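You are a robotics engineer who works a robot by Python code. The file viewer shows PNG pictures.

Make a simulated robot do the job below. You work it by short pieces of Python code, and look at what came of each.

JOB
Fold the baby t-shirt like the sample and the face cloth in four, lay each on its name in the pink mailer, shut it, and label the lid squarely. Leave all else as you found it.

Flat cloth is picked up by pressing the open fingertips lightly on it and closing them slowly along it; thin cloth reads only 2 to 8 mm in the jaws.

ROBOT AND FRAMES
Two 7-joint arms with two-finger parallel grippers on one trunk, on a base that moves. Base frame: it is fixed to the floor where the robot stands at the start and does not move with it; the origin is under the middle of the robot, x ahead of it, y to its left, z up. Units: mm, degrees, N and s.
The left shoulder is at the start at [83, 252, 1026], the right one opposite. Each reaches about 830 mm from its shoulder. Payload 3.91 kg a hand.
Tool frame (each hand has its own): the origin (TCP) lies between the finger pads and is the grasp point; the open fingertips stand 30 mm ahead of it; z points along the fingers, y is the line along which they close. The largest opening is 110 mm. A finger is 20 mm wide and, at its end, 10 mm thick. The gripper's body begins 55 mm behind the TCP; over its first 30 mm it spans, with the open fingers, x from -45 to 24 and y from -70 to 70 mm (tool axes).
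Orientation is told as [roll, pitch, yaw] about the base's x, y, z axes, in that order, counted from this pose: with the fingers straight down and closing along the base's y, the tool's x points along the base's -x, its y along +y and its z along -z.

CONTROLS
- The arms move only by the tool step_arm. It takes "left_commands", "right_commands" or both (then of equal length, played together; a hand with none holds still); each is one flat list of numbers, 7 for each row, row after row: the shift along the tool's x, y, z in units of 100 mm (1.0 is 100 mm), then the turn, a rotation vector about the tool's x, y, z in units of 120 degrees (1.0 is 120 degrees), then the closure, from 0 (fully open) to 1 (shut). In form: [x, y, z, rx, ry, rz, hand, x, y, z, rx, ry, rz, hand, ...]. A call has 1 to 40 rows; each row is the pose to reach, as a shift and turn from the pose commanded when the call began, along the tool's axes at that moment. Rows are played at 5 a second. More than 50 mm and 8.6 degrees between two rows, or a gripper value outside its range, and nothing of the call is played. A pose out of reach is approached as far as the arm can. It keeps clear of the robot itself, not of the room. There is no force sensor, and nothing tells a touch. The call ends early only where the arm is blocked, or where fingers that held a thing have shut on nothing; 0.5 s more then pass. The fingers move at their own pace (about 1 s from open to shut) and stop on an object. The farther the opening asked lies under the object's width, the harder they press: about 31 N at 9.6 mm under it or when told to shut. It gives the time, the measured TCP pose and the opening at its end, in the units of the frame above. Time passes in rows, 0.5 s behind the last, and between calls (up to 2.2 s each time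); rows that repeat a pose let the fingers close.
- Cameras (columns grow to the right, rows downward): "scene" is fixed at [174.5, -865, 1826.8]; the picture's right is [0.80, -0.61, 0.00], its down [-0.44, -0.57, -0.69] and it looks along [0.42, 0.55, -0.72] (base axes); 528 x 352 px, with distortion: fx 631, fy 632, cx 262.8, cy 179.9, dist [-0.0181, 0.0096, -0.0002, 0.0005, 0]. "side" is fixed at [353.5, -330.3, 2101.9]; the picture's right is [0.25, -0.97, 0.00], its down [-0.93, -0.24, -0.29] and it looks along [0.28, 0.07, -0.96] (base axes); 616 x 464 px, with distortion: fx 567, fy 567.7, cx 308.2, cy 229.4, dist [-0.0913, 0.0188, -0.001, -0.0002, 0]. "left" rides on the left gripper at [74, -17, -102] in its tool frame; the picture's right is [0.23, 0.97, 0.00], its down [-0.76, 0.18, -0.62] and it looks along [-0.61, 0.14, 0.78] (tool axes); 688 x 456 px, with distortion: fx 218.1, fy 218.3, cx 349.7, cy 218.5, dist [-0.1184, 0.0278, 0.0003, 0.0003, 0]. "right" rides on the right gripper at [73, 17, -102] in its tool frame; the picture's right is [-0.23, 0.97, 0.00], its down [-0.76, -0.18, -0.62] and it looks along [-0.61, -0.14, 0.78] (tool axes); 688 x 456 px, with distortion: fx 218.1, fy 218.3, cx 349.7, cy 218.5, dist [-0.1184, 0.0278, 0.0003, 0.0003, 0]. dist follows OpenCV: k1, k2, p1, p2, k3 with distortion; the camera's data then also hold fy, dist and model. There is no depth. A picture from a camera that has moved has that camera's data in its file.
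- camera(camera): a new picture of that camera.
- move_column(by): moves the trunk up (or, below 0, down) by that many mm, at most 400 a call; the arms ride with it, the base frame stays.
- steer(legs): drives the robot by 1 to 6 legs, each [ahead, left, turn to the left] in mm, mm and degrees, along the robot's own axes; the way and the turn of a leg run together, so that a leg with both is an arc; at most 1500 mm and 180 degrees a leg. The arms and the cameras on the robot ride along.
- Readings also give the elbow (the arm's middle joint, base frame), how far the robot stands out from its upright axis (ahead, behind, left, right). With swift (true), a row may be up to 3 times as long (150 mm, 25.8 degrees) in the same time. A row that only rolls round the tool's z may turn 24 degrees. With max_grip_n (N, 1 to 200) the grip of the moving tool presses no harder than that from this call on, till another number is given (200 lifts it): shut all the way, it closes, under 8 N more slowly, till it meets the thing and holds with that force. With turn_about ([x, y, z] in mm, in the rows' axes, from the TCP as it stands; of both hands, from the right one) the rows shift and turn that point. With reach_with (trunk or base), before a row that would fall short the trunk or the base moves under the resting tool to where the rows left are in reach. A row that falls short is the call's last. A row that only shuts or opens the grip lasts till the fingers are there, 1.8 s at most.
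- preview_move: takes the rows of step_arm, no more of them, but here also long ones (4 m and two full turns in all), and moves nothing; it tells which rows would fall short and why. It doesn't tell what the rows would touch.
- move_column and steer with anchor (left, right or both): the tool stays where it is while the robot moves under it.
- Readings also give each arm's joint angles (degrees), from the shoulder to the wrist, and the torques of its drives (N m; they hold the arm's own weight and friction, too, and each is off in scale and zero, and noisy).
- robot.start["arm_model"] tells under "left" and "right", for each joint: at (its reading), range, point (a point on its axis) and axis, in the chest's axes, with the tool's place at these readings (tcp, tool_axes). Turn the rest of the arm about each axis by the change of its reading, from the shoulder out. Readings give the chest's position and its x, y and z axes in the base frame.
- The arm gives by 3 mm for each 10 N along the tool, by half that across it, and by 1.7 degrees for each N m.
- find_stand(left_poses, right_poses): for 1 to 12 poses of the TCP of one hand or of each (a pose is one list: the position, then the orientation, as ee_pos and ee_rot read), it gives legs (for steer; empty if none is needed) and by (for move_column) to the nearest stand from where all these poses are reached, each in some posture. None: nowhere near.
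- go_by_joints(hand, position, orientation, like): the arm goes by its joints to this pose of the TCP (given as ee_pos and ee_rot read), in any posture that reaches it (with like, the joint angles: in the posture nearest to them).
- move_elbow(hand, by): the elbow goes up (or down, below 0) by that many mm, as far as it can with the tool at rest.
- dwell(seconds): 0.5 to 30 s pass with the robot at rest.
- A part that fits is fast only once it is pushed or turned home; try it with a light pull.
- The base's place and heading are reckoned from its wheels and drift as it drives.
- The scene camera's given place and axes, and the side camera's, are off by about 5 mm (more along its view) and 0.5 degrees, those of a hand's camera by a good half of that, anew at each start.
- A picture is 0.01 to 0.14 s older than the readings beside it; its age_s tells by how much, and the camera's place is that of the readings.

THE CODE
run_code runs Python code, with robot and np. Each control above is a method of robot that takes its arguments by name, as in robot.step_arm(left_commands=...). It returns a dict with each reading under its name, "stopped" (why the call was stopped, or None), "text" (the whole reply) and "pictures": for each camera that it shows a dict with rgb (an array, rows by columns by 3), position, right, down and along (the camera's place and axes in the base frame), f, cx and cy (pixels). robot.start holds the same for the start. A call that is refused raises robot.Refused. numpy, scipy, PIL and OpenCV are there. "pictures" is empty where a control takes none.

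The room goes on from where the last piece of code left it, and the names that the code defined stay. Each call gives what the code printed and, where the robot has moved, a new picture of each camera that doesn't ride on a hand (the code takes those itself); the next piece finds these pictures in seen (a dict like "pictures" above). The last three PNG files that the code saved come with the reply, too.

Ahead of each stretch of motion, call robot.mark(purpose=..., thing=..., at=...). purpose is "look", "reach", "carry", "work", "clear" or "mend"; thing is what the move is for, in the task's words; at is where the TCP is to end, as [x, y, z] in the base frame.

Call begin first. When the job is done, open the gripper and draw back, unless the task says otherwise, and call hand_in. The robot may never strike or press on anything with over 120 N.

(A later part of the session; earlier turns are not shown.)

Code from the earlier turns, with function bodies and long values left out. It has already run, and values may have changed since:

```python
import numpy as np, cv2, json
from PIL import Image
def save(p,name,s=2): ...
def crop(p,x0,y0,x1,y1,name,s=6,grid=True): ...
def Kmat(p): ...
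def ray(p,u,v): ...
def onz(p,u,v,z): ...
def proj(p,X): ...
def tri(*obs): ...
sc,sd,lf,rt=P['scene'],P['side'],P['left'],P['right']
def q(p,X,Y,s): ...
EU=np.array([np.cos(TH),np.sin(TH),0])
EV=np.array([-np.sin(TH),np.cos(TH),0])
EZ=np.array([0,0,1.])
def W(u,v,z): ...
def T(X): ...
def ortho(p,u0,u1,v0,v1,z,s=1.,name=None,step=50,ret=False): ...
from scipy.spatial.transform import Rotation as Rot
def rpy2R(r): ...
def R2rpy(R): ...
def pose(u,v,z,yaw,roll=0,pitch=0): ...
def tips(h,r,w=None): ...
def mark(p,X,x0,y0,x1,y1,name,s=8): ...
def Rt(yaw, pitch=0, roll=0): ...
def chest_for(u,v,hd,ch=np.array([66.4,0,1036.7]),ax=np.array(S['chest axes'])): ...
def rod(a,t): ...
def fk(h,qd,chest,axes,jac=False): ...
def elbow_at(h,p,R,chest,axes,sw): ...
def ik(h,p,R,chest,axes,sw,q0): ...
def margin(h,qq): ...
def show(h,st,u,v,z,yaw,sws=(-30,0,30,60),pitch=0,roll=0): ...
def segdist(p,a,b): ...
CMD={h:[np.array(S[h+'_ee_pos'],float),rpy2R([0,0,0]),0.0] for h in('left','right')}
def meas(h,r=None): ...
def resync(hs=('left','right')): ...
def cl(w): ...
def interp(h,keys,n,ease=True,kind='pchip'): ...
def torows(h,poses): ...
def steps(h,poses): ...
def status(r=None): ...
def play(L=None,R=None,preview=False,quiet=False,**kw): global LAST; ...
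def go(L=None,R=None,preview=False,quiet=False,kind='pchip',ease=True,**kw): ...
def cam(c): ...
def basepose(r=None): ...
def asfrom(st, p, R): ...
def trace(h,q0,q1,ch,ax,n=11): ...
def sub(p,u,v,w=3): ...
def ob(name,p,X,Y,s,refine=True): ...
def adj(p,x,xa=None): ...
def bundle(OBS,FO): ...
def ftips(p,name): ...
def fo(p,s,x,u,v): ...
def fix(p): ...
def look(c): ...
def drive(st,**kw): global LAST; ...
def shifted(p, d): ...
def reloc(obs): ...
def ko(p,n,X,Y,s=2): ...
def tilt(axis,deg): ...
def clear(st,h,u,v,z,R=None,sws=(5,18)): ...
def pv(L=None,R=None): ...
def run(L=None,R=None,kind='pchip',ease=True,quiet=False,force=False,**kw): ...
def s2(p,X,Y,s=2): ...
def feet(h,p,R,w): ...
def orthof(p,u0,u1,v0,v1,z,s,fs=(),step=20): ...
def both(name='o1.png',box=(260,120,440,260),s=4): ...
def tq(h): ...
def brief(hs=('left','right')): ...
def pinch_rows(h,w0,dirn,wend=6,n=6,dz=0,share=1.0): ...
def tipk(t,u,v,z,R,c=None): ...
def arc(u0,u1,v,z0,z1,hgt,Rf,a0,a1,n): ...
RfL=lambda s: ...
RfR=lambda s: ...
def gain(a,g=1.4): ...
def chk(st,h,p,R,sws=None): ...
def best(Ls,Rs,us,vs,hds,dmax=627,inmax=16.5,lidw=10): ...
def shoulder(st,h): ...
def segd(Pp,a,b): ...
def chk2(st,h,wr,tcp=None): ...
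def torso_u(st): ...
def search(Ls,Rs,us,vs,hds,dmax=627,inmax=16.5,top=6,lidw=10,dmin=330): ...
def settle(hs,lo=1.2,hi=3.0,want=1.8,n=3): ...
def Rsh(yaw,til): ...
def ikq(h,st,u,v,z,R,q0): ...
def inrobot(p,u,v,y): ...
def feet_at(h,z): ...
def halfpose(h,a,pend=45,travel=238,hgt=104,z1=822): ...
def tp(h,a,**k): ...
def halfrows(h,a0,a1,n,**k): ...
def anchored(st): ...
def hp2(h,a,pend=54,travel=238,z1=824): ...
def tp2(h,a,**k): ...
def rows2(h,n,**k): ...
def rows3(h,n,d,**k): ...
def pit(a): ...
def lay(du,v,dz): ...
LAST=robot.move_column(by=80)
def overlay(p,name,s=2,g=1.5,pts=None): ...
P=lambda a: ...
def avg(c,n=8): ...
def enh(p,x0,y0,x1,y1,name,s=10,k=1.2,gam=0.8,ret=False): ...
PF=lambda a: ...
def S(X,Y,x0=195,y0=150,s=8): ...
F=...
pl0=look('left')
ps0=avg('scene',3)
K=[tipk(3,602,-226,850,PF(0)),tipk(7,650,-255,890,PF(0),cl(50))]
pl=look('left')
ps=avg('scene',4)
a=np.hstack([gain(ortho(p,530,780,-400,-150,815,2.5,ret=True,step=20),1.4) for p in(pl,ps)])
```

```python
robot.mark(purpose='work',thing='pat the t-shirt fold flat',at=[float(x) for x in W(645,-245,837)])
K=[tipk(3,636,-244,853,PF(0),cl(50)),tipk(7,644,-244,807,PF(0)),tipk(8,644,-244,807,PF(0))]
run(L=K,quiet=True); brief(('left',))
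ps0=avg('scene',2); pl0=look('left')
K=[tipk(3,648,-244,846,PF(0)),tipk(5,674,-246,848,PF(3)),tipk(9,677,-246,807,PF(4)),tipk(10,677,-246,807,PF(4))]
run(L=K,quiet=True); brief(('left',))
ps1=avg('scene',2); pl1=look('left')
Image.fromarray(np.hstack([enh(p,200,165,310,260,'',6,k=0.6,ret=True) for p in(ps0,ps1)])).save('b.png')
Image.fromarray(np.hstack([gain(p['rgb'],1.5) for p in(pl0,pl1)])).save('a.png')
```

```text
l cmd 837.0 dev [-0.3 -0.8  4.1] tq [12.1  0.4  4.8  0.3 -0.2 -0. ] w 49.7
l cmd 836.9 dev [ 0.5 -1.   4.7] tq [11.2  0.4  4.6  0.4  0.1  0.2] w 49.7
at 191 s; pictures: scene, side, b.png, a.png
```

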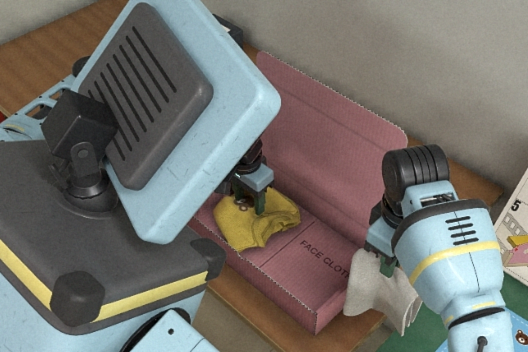

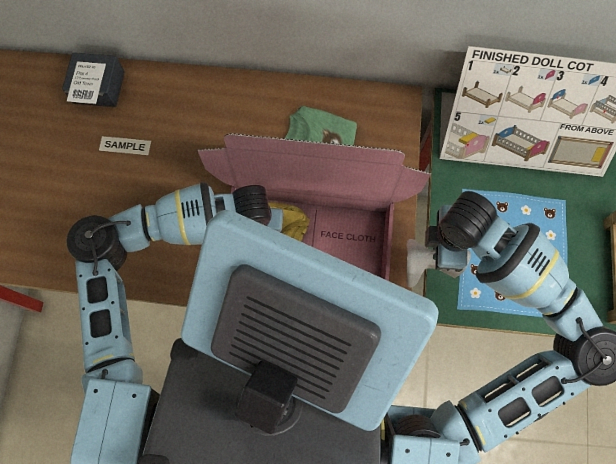

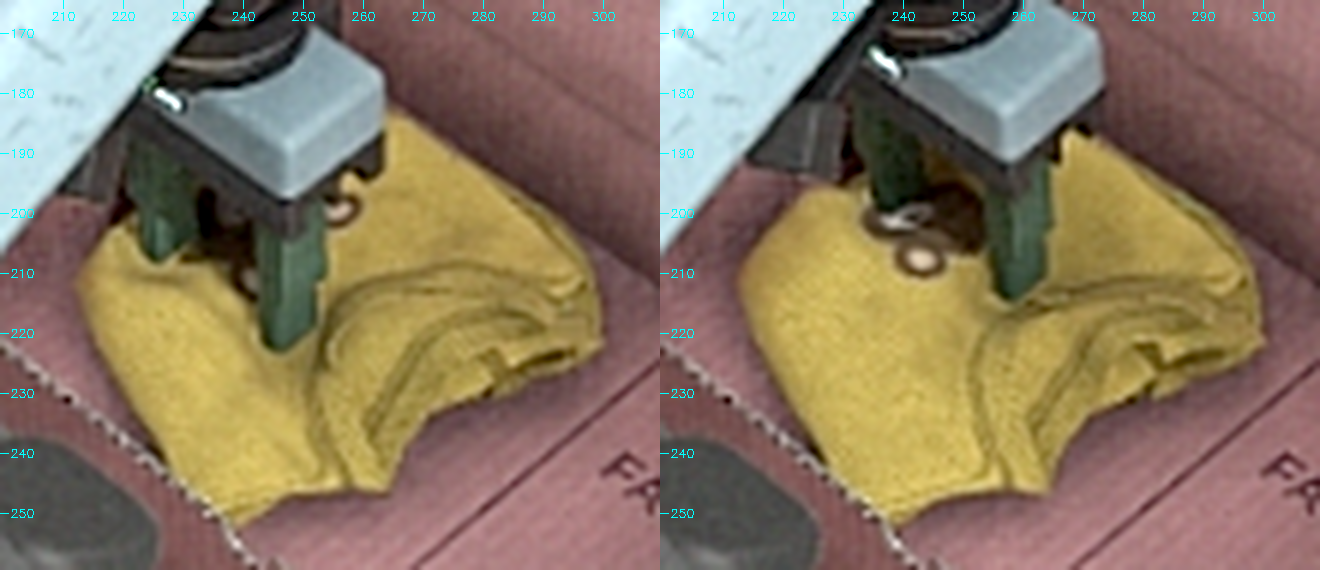

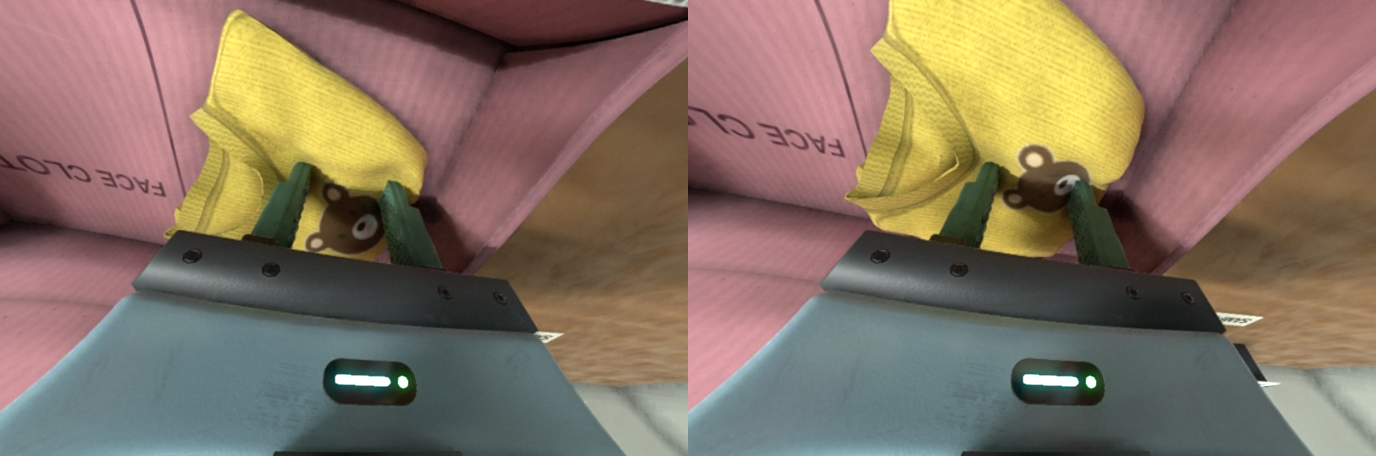

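```python
K=[tipk(3,680,-246,846,PF(5)),tipk(5,708,-252,848,PF(12)),tipk(9,712,-252,809,PF(14)),tipk(10,712,-252,809,PF(14))]
run(L=K,quiet=True); brief(('left',))
robot.mark(purpose='clear',thing='folded t-shirt',at=[float(x) for x in W(670,-235,935)])
K=[tipk(3,709,-252,850,PF(12)),tipk(7,670,-235,905,PF(4),cl(50))]
run(L=K)
pl=look('left'); ps=avg('scene',4)
Image.fromarray(cv2.resize(gain(pl['rgb'],1.5),None,fx=2,fy=2,interpolation=cv2.INTER_CUBIC)).save('a.png')
enh(ps,200,165,310,260,'b.png',10,k=0.6)
a=np.hstack([gain(ortho(p,530,780,-400,-150,815,2.5,ret=True,step=20),1.4) for p in(pl,ps)]); Image.fromarray(a).save('c.png')
```

```text
l cmd 838.1 dev [ 0.4 -0.7  2.7] tq [13.   0.   5.6  1.  -0.1  0.1] w 49.7
left T [ 667.6 -235.4  935. ] dev [-0.3 -0.4  0.1] rotdev [-0.3 -0.  -0. ] w 49.7 elb [ 543.   53. 1102.] q [120.1, 28.6, -85.9, 103.1, -92.6, 92.7, -105.7] tq [15.88, 0.45, 7.49, 0.06, 0.03, 0.16, 0.04]
right T [ 608.6 -621.1 1040. ] dev [ 0.4 -0.9 -0.4] rotdev [0. 0. 0.] w 7.8 elb [ 424. -856. 1155.] q [136.1, 59.6, -86.0, 114.8, 105.3, -102.7, -33.1] tq [19.22, -1.99, 6.37, -1.18, 0.0, -0.1, 0.13]
t 194.5 base [214.6, -303.1, 8.6] out [540.0, 300.0, 450.0, 590.0] chest [267.4, -294.9, 1108.5] stopped None
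at 195 s; pictures: scene, side, a.png, b.png, c.png
```

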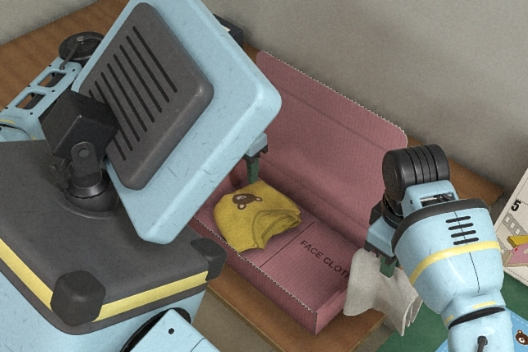

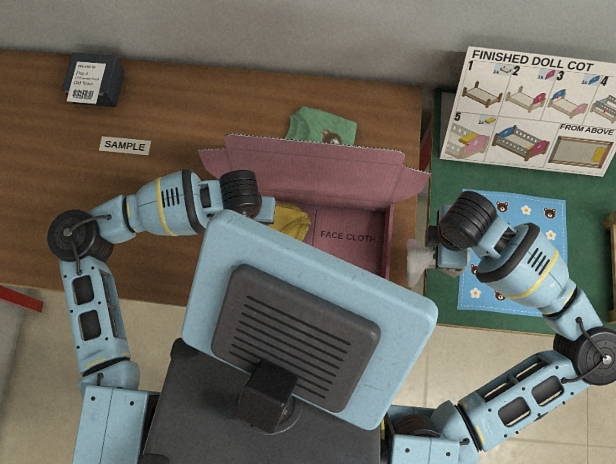

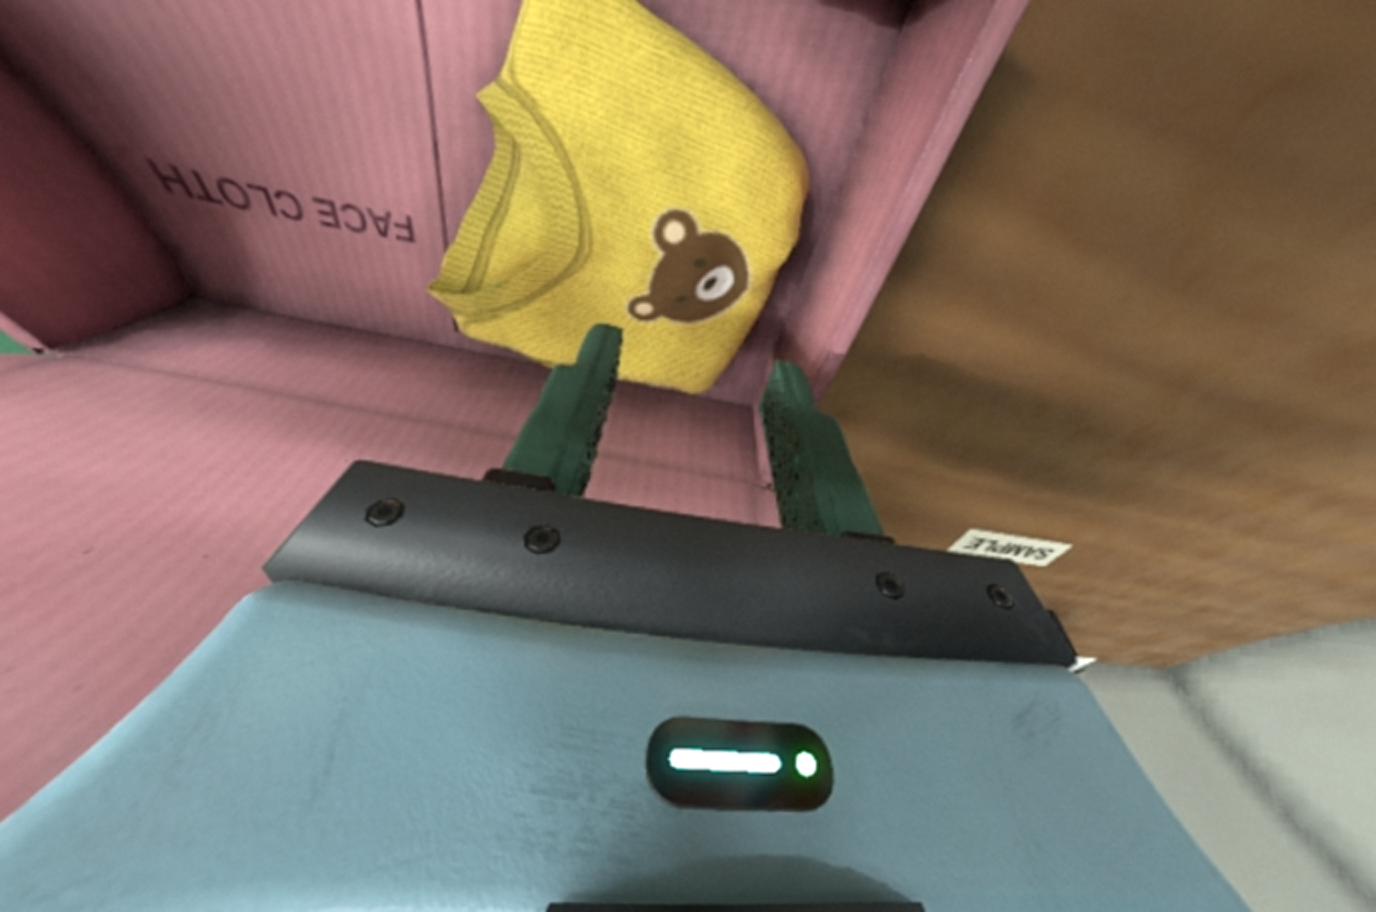

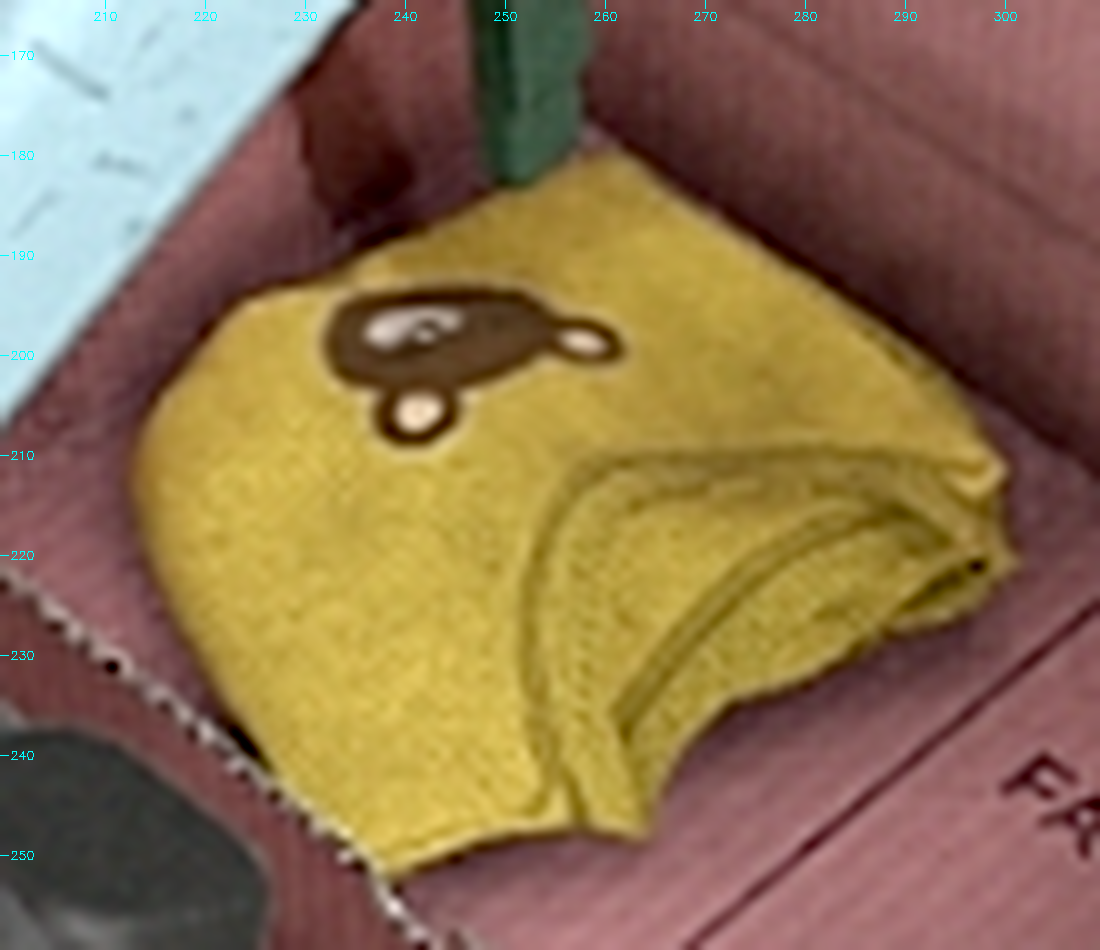

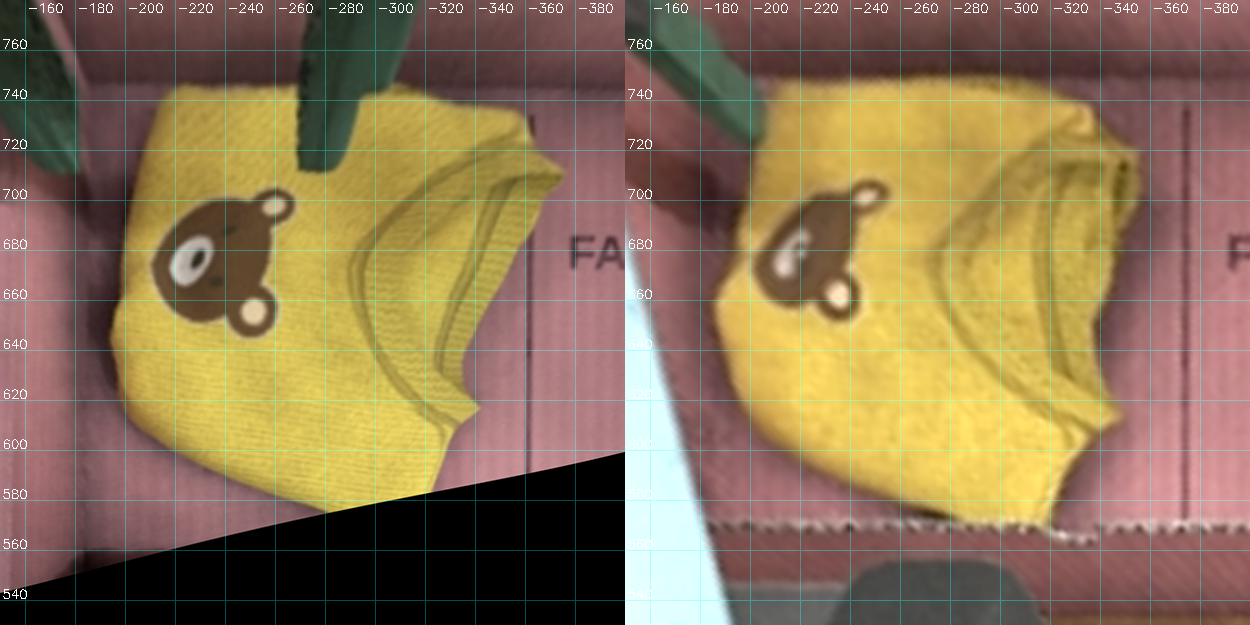

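```python
S=lambda X,Y,x0=200,y0=165,s=10:(x0+(X+.5)/s-.5,y0+(Y+.5)/s-.5)
F={'colFar':[q(pl,431,290,2),(ps,*S(980,553))],'colNear':[q(pl,478,95,2),(ps,*S(645,835))],
'earN':[q(pl,675,232,2),(ps,*S(420,411))],'earF':[q(pl,643,309,2),(ps,*S(582,341))],'nose':[q(pl,711,284,2),(ps,*S(423,330))],'foldFar':[q(pl,704,391,2),(ps,*S(610,150))],'neckV':[q(pl,587,240,2),(ps,*S(580,480))],'foldN':[q(pl,798,240,2),(ps,*S(240,305))],'shFar':[q(pl,461,330,2),(ps,*S(1003,470))]}
for n,o in F.items():
    X,e=tri(*o); print(n,T(X),e)
pr=avg('right',3); pd=avg('side',4)
enh(ps,335,235,430,345,'a.png',9,k=0.6); enh(pr,285,60,415,245,'b.png',5,k=0.6); enh(pd,395,230,475,295,'c.png',12,k=0.6)
```

```text
colFar [ 699.1 -360.2  838.4] [1.4, 1.4]
colNear [ 618.  -344.3  807.3] [0.2, 0.2]
earN [ 648.2 -250.5  838.5] [0.1, 0.1]
earF [ 688.1 -258.7  834.8] [0.1, 0.1]
nose [ 670.  -229.6  830.5] [0.3, 0.3]
foldFar [ 738.4 -217.4  823.7] [1.7, 1.7]
neckV [ 659.4 -286.7  837. ] [0.7, 0.7]
foldN [ 640.8 -200.9  838.8] [2.1, 2.1]
shFar [ 719.5 -348.2  837.4] [1.7, 1.7]
at 195 s; pictures: a.png, b.png, c.png
```

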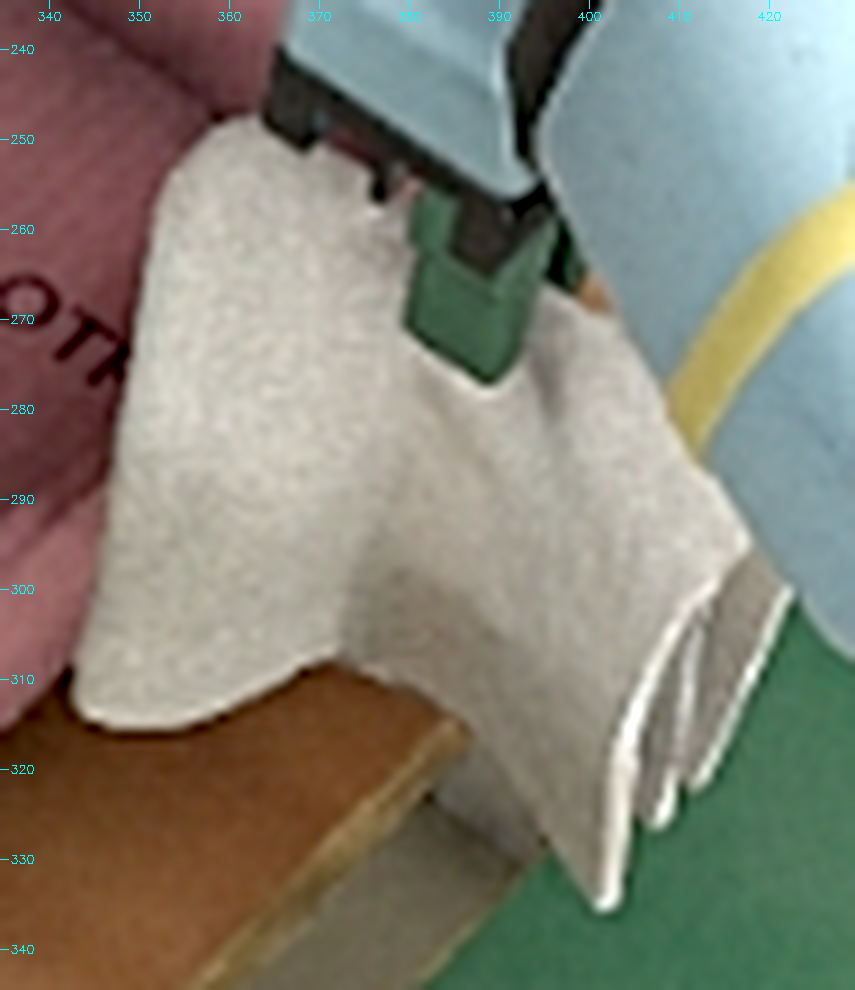

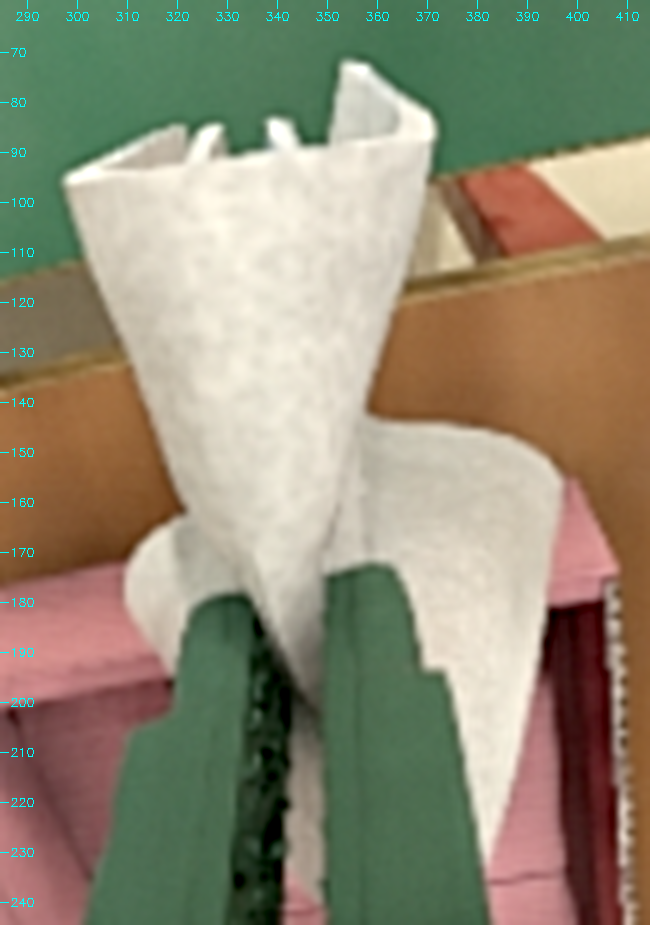

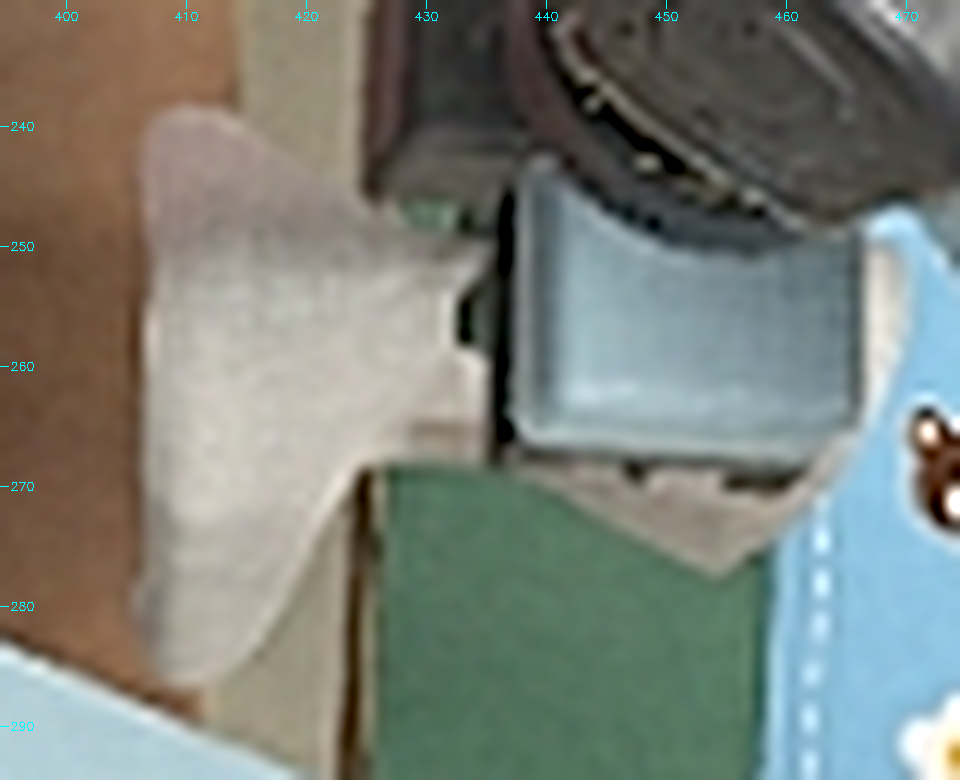

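```python
F={'lobeN':[(ps,347,315),(pd,409,286),(pr,394,152)],'openN':[(ps,402,335),(pd,454,277),(pr,355,72)],'openF':[(ps,422.5,300),(pr,298,96)],'openF2':[(ps,412,322),(pr,320,85)],'lobeF':[(pd,410,239),(pr,310,176)],'valley':[(ps,372,307),(pr,358,143)],'top':[(ps,357,250),(pd,407,260)]}
for n,o in F.items():
    X,e=tri(*o); print(n,T(X),e)
p,R=meas('right'); print('tips',T(p+30*R[:,2]))
```

```text
lobeN [ 561.6 -588.7  894.5] [2.3, 3.5, 3.6]
openN [ 588.5 -681.6  907.9] [1.3, 2.3, 2.1]
openF [ 631.8 -680.5  962.1] [0.8, 0.8]
openF2 [ 621.4 -679.5  906.7] [0.8, 0.8]
lobeF [ 667.2 -581.8  894.5] [2.0, 2.0]
valley [ 597.3 -615.2  908.9] [0.1, 0.1]
top [ 593.1 -562.3 1018.8] [6.5, 6.5]
tips [ 608.6 -621.1 1010. ]
at 195 s; pictures: none, as the robot has not moved
```

```python
def vortho(p,u,v0,v1,z0,z1,s=2.,step=20):
    zs=np.arange(z1,z0,-1/s); vs=np.arange(v1,v0,-1/s); Z,V=np.meshgrid(zs,vs,indexing='ij')
    X=(u*EU+V[...,None]*EV+Z[...,None]*EZ).reshape(-1,3); uv=proj(p,X).reshape(len(zs),len(vs),2).astype(np.float32)
    a=cv2.remap(p['rgb'],uv[...,0],uv[...,1],cv2.INTER_CUBIC).astype(float); b=cv2.GaussianBlur(a,(0,0),6); a=np.clip((a+1.5*(a-b))*1.2,0,255).astype(np.uint8)
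    for z in range(int(np.ceil(z0/step))*step,int(z1),step):
        Y=int((z1-z)*s); cv2.putText(a,str(z),(2,Y-2),0,0.4,(0,255,255),1)
        for v in range(int(np.ceil(v0/step))*step,int(v1),step): cv2.circle(a,(int((v1-v)*s),Y),1,(0,255,255),-1)
    for v in range(int(np.ceil(v0/step))*step,int(v1),step): cv2.putText(a,str(-v),(int((v1-v)*s)-10,12),0,0.4,(0,255,255),1)
    return a
Image.fromarray(vortho(fix(sc),762,-620,-90,790,1170,2.6)).save('a.png')
Image.fromarray(vortho(fix(sd),762,-620,-90,790,1170,2.6)).save('b.png')
Image.fromarray(gain(ortho(fix(sd),520,790,-570,-140,867,3,ret=True,step=20),1.3)).save('c.png')
```

```text
at 195 s; pictures: a.png, b.png, c.png
```

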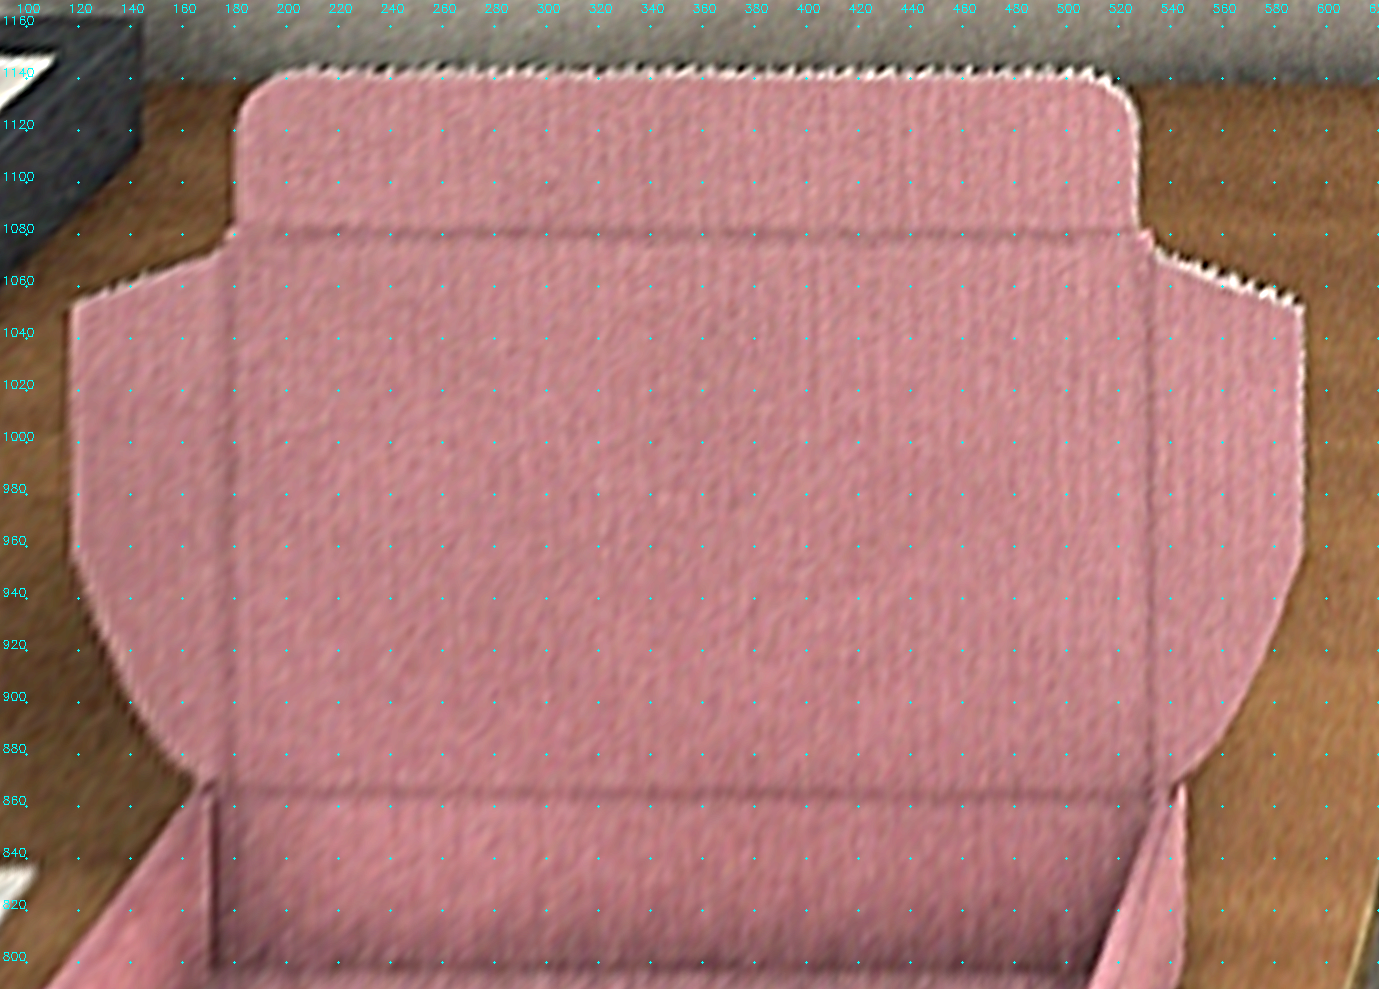

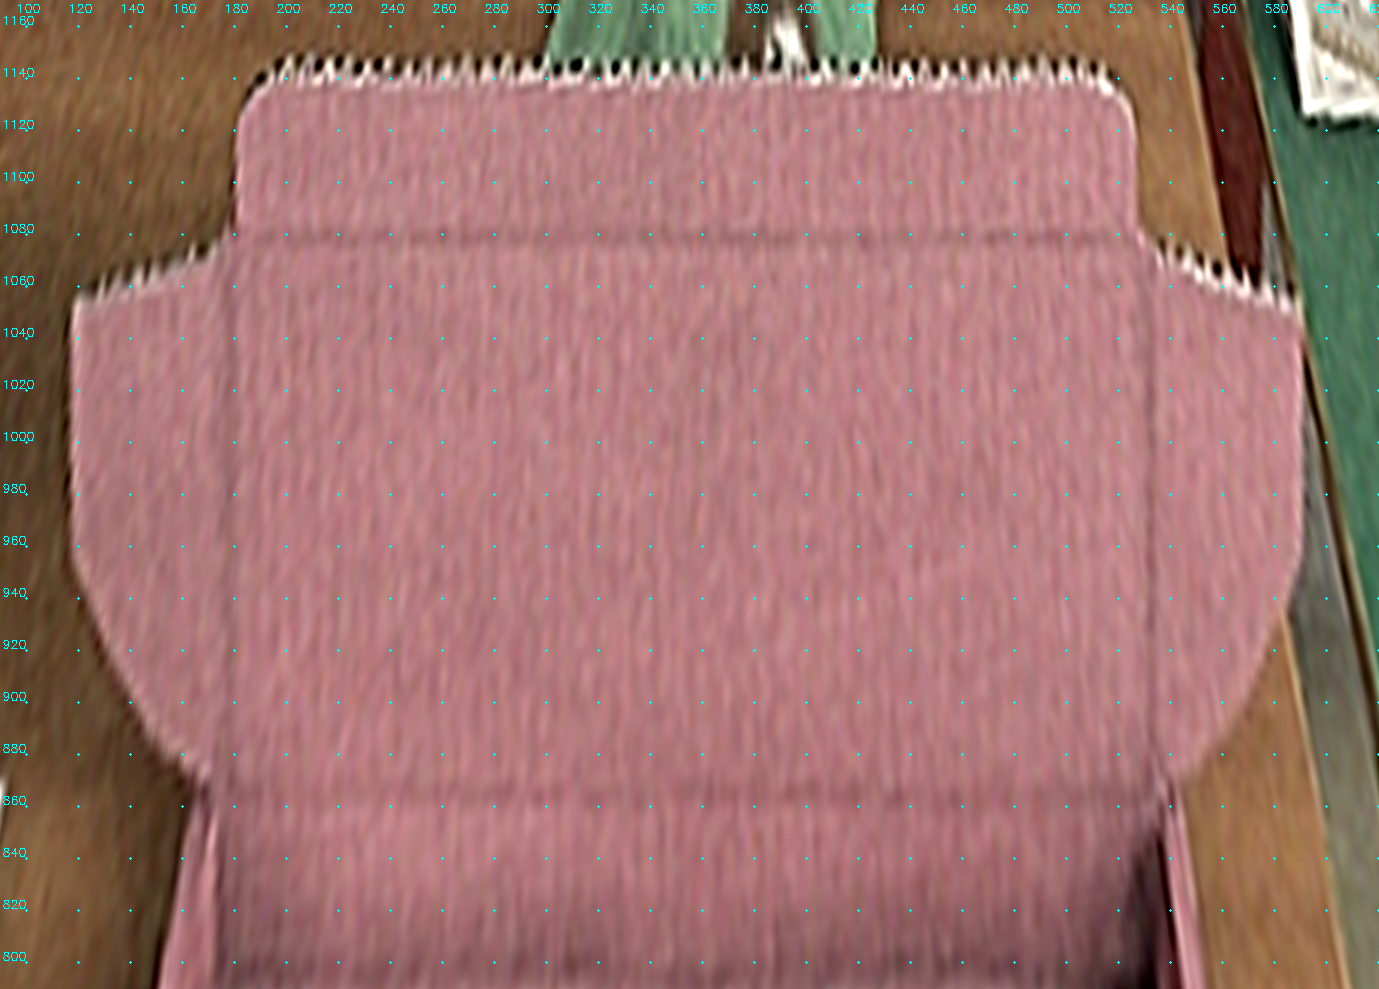

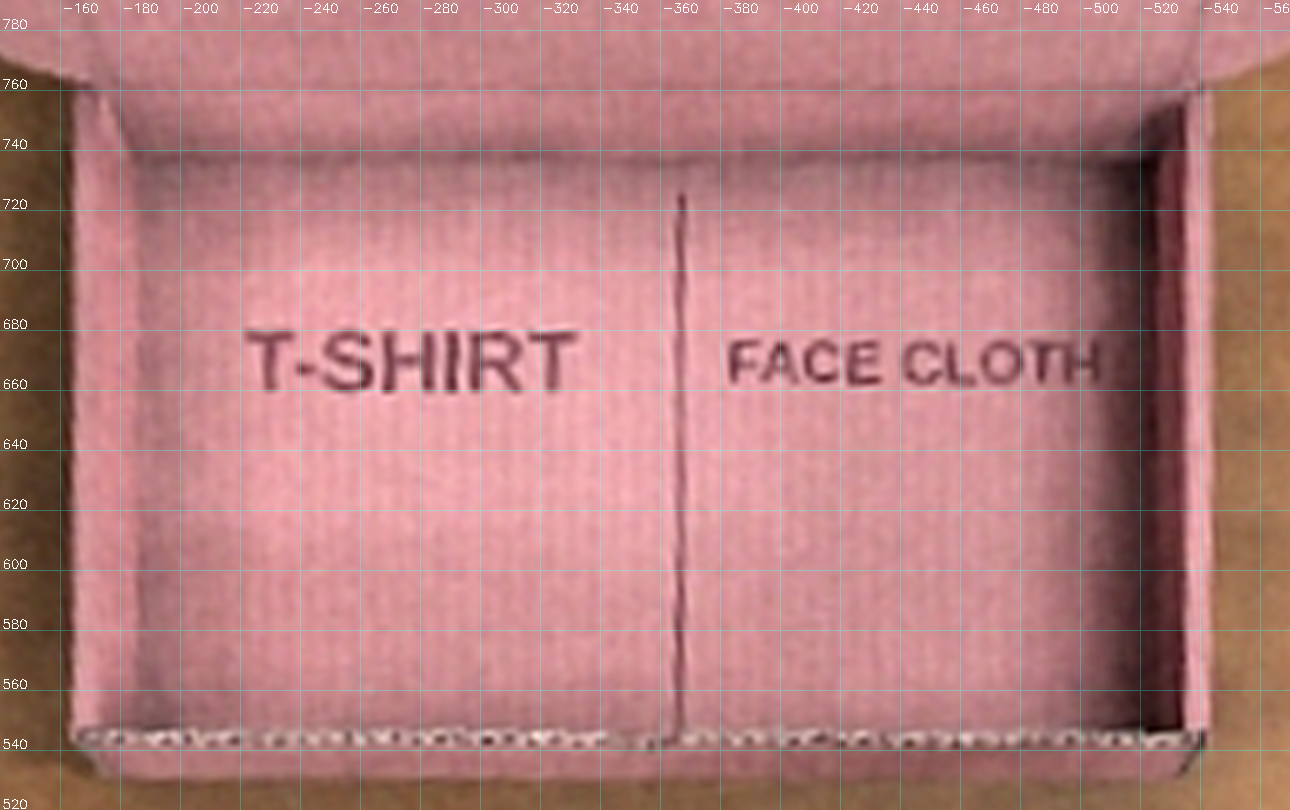

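```python
print('poster BL',T(onz(*q(fix(sd),878,318,2),800)),'TL',[T(onz(*q(fix(sd),937,93,2),z)) for z in (900,950,1000)])
def RF(psi,al,y0): return tilt(EZ,psi)@tilt(EV,-(90-al))@Rt(y0)
VL,VR,UH,ZH=-176.5,-532.5,761.,865.
def fork(h,phi,w=22,z=1009,al=35,du=0,dv=0):
    s=1 if h=='left' else -1; a=np.radians(phi)
    R=RF(s*(phi-90),al,180 if s>0 else 0)
    tip=W(UH+du-w*np.sin(a),(VL if s>0 else VR)+dv+s*w*np.cos(a),z)
    return tip-30*R[:,2],R
PV=lambda a: tilt(EU,-a)@Rt(0)
Rc=[tipk(13,660,-600,948,PV(0),1.0),tipk(17,662,-530,920,PV(6)),tipk(20,662,-465,895,PV(12)),tipk(23,662,-420,860,PV(16)),tipk(26,662,-398,824,PV(16)),tipk(28,662,-394,812,PV(15))]
Lp=[tipk(5,655,-170,975,tilt(EU,-10)@Rt(25)),tipk(11,670,-75,1040,tilt(EU,-35)@Rt(65)),(18,*fork('left',0,80,1050),cl(40))]
print(pv(L=[(k[1],k[2]) for k in Lp]+[fork('left',f) for f in(0,30,60,90,105,120)]))
print(pv(R=[(k[1],k[2]) for k in Rc]+[tipk(0,660,-500,950,Rt(20))[1:3],tipk(0,680,-630,1040,tilt(EU,35)@Rt(65))[1:3],fork('right',0,80,1050)]+[fork('right',f) for f in(0,30,60,90,105,120)]))
```

```text
poster BL [ 915.  -658.8  800. ] TL [array([1184.1, -703. ,  900. ]), array([1147.3, -689.8,  950. ]), array([1110.5, -676.6, 1000. ])]
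left hand would fall short: row 8, 9 (row 8: joint 7 at its end (1 is at the shoulder); short by 5.0 mm and 102.0 degrees; another posture of the arm reaches the last pose; with reach_with the robot looks for a place from which the rows are in reach)
every row is in reach
at 195 s; pictures: scene, side
```

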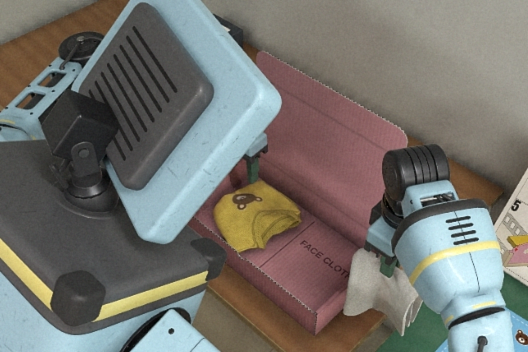

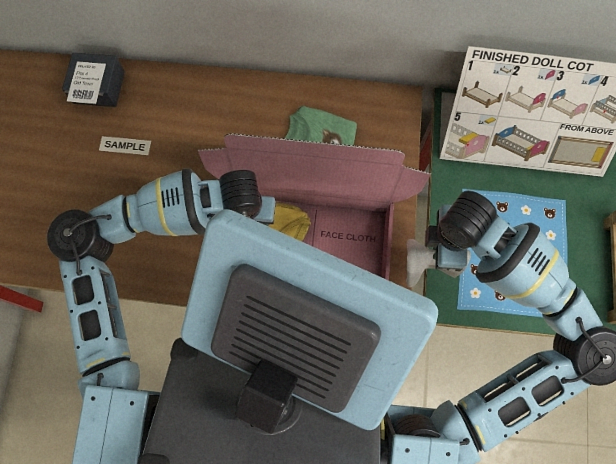

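```python
def chk(h,poses,sw=10,q0=None,ch=None,ax=None):
    q0=np.array(LAST[h+'_joint angles'],float) if q0 is None else q0
    ch=np.array(LAST['chest position']) if ch is None else ch; ax=np.array(LAST['chest axes']) if ax is None else ax
    pp,RR=CMD[h][:2]
    for p,R in poses:
        rv=Rot.from_matrix(RR.T@R).as_rotvec(); n=max(1,int(np.degrees(np.linalg.norm(rv))/15)+1)
        for i in range(1,n+1):
            o=ik(h,pp+(p-pp)*i/n,RR@Rot.from_rotvec(rv*i/n).as_matrix(),ch,ax,sw,q0)
            if o is None: break
            q0=o[0]
        print(h[0],T(p),'out of reach' if o is None else (o[0].round(0),round(o[1],1),T(o[2]).round(0),round(o[3])))
        pp,RR=p,R
    return q0
for sw in (10,-20):
    chk('left',[(k[1],k[2]) for k in Lp]+[fork('left',f) for f in(0,30,60,90,105,120)],sw)
    chk('right',[(k[1],k[2]) for k in Rc[::2]]+[fork('right',0,80,1050)]+[fork('right',f) for f in(0,30,60,90,105,120)],sw)
```

```text
l [ 655.  -164.8 1004.5] (array([ 141.,   43., -102.,  107.,  -69.,   80.,  -94.]), np.float64(0.1), array([ 484.,  126., 1190.]), 431)
l [ 670.   -57.8 1064.6] (array([ 157.,   60., -119.,   97.,  -42.,   73.,  -86.]), np.float64(0.1), array([ 397.,  195., 1201.]), 468)
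l [ 761.   -71.9 1067.2] (array([ 139.,   50., -109.,   72.,  -24.,   74.,  -78.]), np.float64(0.1), array([ 461.,  158., 1167.]), 554)
l [ 761.  -129.9 1026.2] (array([ 134.,   48., -106.,   78.,  -27.,   65.,  -76.]), np.float64(0.1), array([ 477.,  147., 1149.]), 536)
l [ 737.7 -136.2 1026.2] (array([ 142.,   59., -111.,  106.,  -57.,   33.,  -29.]), np.float64(0.1), array([ 420.,  192., 1160.]), 432)
l [ 720.7 -153.2 1026.2] (array([ 142.,   58., -109.,  125., -124.,   42.,   56.]), np.float64(0.1), array([ 426.,  187., 1166.]), 351)
l [ 714.4 -176.5 1026.2] (array([ 136.,   43., -101.,  127., -136.,   81.,   92.]), np.float64(0.1), array([ 493.,  124., 1166.]), 338)
l [ 716.  -188.6 1026.2] (array([ 134.,   33.,  -98.,  122., -134.,   97.,  103.]), np.float64(0.1), array([ 525.,   76., 1165.]), 363)
l [ 720.7 -199.8 1026.2] (array([ 132.,   24.,  -97.,  113., -130.,  109.,  112.]), np.float64(0.1), array([ 547.,   28., 1162.]), 403)
r [ 660. -600.  978.] (array([ 142.,   52., -107.,  107.,  103.,  -87.,   53.]), np.float64(0.1), array([ 451., -828., 1177.]), 429)
r [ 662.  -458.8  924.3] (array([ 129.,   26., -100.,  100.,   94.,  -94.,   73.]), np.float64(0.1), array([ 546., -704., 1144.]), 456)
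r [ 662.  -389.7  852.8] (array([ 121.,   12., -103.,   90.,   88.,  -93.,   78.]), np.float64(0.1), array([ 569., -625., 1100.]), 495)
r [ 761.  -637.1 1067.2] (array([ 139.,   52., -110.,   66.,  157.,  -81.,  -82.]), np.float64(0.1), array([ 454., -829., 1165.]), 569)
r [ 761.  -579.1 1026.2] (array([ 134.,   51., -107.,   74.,  154.,  -70.,  -80.]), np.float64(0.1), array([ 465., -823., 1147.]), 546)
r [ 737.7 -572.8 1026.2] (array([ 145.,   64., -115.,  104.,  132.,  -36.,  -40.]), np.float64(0.1), array([ 398., -870., 1159.]), 442)
r [ 720.7 -555.8 1026.2] (array([ 148.,   64., -115.,  124.,   63.,  -37.,   47.]), np.float64(0.1), array([ 392., -872., 1166.]), 354)
r [ 714.4 -532.5 1026.2] (array([ 139.,   51., -104.,  130.,   44.,  -75.,   88.]), np.float64(0.1), array([ 460., -823., 1167.]), 328)
r [ 716.  -520.4 1026.2] (array([ 135.,   41., -100.,  126.,   45.,  -93.,  100.]), np.float64(0.1), array([ 499., -780., 1166.]), 347)
r [ 720.7 -509.2 1026.2] (array([ 133.,   32.,  -98.,  118.,   49., -106.,  110.]), np.float64(0.1), array([ 528., -734., 1164.]), 383)
l [ 655.  -164.8 1004.5] (array([111.,  40., -62., 107., -86., 104., -88.]), np.float64(0.1), array([ 509.,  112., 1070.]), 431)
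l [ 670.   -57.8 1064.6] (array([113.,  60., -60.,  97., -63.,  92., -72.]), np.float64(0.1), array([ 428.,  194., 1091.]), 468)
l [ 761.   -71.9 1067.2] (array([113.,  49., -64.,  72., -50.,  85., -64.]), np.float64(0.1), array([ 475.,  155., 1084.]), 554)
l [ 761.  -129.9 1026.2] (array([107.,  46., -62.,  78., -55.,  78., -60.]), np.float64(0.1), array([ 485.,  140., 1057.]), 536)
l [ 737.7 -136.2 1026.2] (array([ 98.,  56., -54., 106., -83.,  56., -17.]), np.float64(0.1), array([ 433.,  184., 1037.]), 432)
l [ 720.7 -153.2 1026.2] (array([  96.,   54.,  -55.,  125., -125.,   65.,   37.]), np.float64(0.1), array([ 441.,  175., 1028.]), 351)
l [ 714.4 -176.5 1026.2] (array([ 102.,   39.,  -63.,  127., -147.,   98.,   70.]), np.float64(0.1), array([ 504.,  108., 1027.]), 338)
l [ 716.  -188.6 1026.2] (array([ 104.,   29.,  -66.,  122., -153.,  113.,   80.]), np.float64(0.1), array([ 533.,   59., 1029.]), 363)
l [ 720.7 -199.8 1026.2] (array([ 106.,   21.,  -69.,  113., -156.,  125.,   89.]), np.float64(0.1), array([ 552.,   12., 1033.]), 403)
r [ 660. -600.  978.] (array([ 106.,   49.,  -59.,  107.,   87., -112.,   55.]), np.float64(0.1), array([ 472., -818., 1056.]), 429)
r [ 662.  -458.8  924.3] (array([ 105.,   24.,  -69.,  100.,   75., -118.,   71.]), np.float64(0.1), array([ 545., -693., 1027.]), 456)
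r [ 662.  -389.7  852.8] (array([ 101.,   12.,  -76.,   90.,   66., -115.,   73.]), np.float64(0.1), array([ 552., -624.,  996.]), 495)
r [ 761.  -637.1 1067.2] (array([114.,  51., -64.,  66., 131., -91., -69.]), np.float64(0.1), array([ 467., -826., 1089.]), 569)
r [ 761.  -579.1 1026.2] (array([107.,  49., -62.,  74., 127., -82., -65.]), np.float64(0.0), array([ 473., -817., 1060.]), 546)
r [ 737.7 -572.8 1026.2] (array([ 95.,  61., -51., 104., 104., -58., -25.]), np.float64(0.1), array([ 411., -863., 1039.]), 442)
r [ 720.7 -555.8 1026.2] (array([ 91.,  60., -49., 124.,  61., -62.,  30.]), np.float64(0.1), array([ 408., -862., 1028.]), 354)
r [ 714.4 -532.5 1026.2] (array([ 99.,  47., -59., 130.,  35., -93.,  67.]), np.float64(0.1), array([ 473., -809., 1026.]), 328)
r [ 716.  -520.4 1026.2] (array([ 103.,   37.,  -63.,  126.,   29., -109.,   78.]), np.float64(0.1), array([ 509., -764., 1028.]), 347)
r [ 720.7 -509.2 1026.2] (array([ 105.,   28.,  -67.,  118.,   25., -122.,   87.]), np.float64(0.1), array([ 536., -718., 1031.]), 383)
at 195 s; pictures: none, as the robot has not moved
```

```python
robot.mark(purpose='carry',thing='folded face cloth onto FACE CLOTH',at=[float(x) for x in Rc[-1][1]])
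Lp=[tipk(6,650,-170,975,tilt(EU,-10)@Rt(25)),tipk(13,662,-75,1040,tilt(EU,-35)@Rt(65)),(21,*fork('left',0,82,1051),cl(40))]
Rc=[tipk(15,660,-602,948,PV(0),1.0),tipk(19,660,-530,920,PV(6)),tipk(22,660,-465,895,PV(12)),tipk(25,660,-420,860,PV(16)),tipk(28,660,-399,828,PV(16)),tipk(30,660,-395,816,PV(15))]
run(L=Lp,R=Rc)
pl,pr=look('left'),look('right'); ps=avg('scene',3)
Image.fromarray(cv2.resize(gain(pr['rgb'],1.2),None,fx=2,fy=2,interpolation=cv2.INTER_CUBIC)).save('a.png'); enh(ps,230,170,400,335,'b.png',6,k=0.6); overlay(pl,'c.png')
```

```text
left T [ 760.6  -70.2 1068.3] dev [-0.4 -0.3  0.1] rotdev [ 0.  -0.2 -0.1] w 39.7 elb [ 472.  157. 1097.] q [116.7, 50.2, -70.1, 71.4, -46.8, 83.8, -65.8] tq [15.38, 1.02, 7.0, 1.24, 0.79, -0.19, -0.01]
right T [ 660.2 -387.4  846. ] dev [ 0.2 -0.2  1. ] rotdev [-0.1 -0.1 -0.1] w 7.6 elb [ 568. -624. 1100.] q [121.1, 11.9, -103.7, 90.2, 88.1, -91.3, 78.4] tq [25.35, -0.06, 6.22, 0.05, -0.1, -0.2, 0.07]
t 201.6 base [214.5, -303.1, 8.6] out [650.0, 300.0, 560.0, 360.0] chest [267.1, -295.1, 1109.5] stopped None
at 202 s; pictures: scene, side, a.png, b.png, c.png
```

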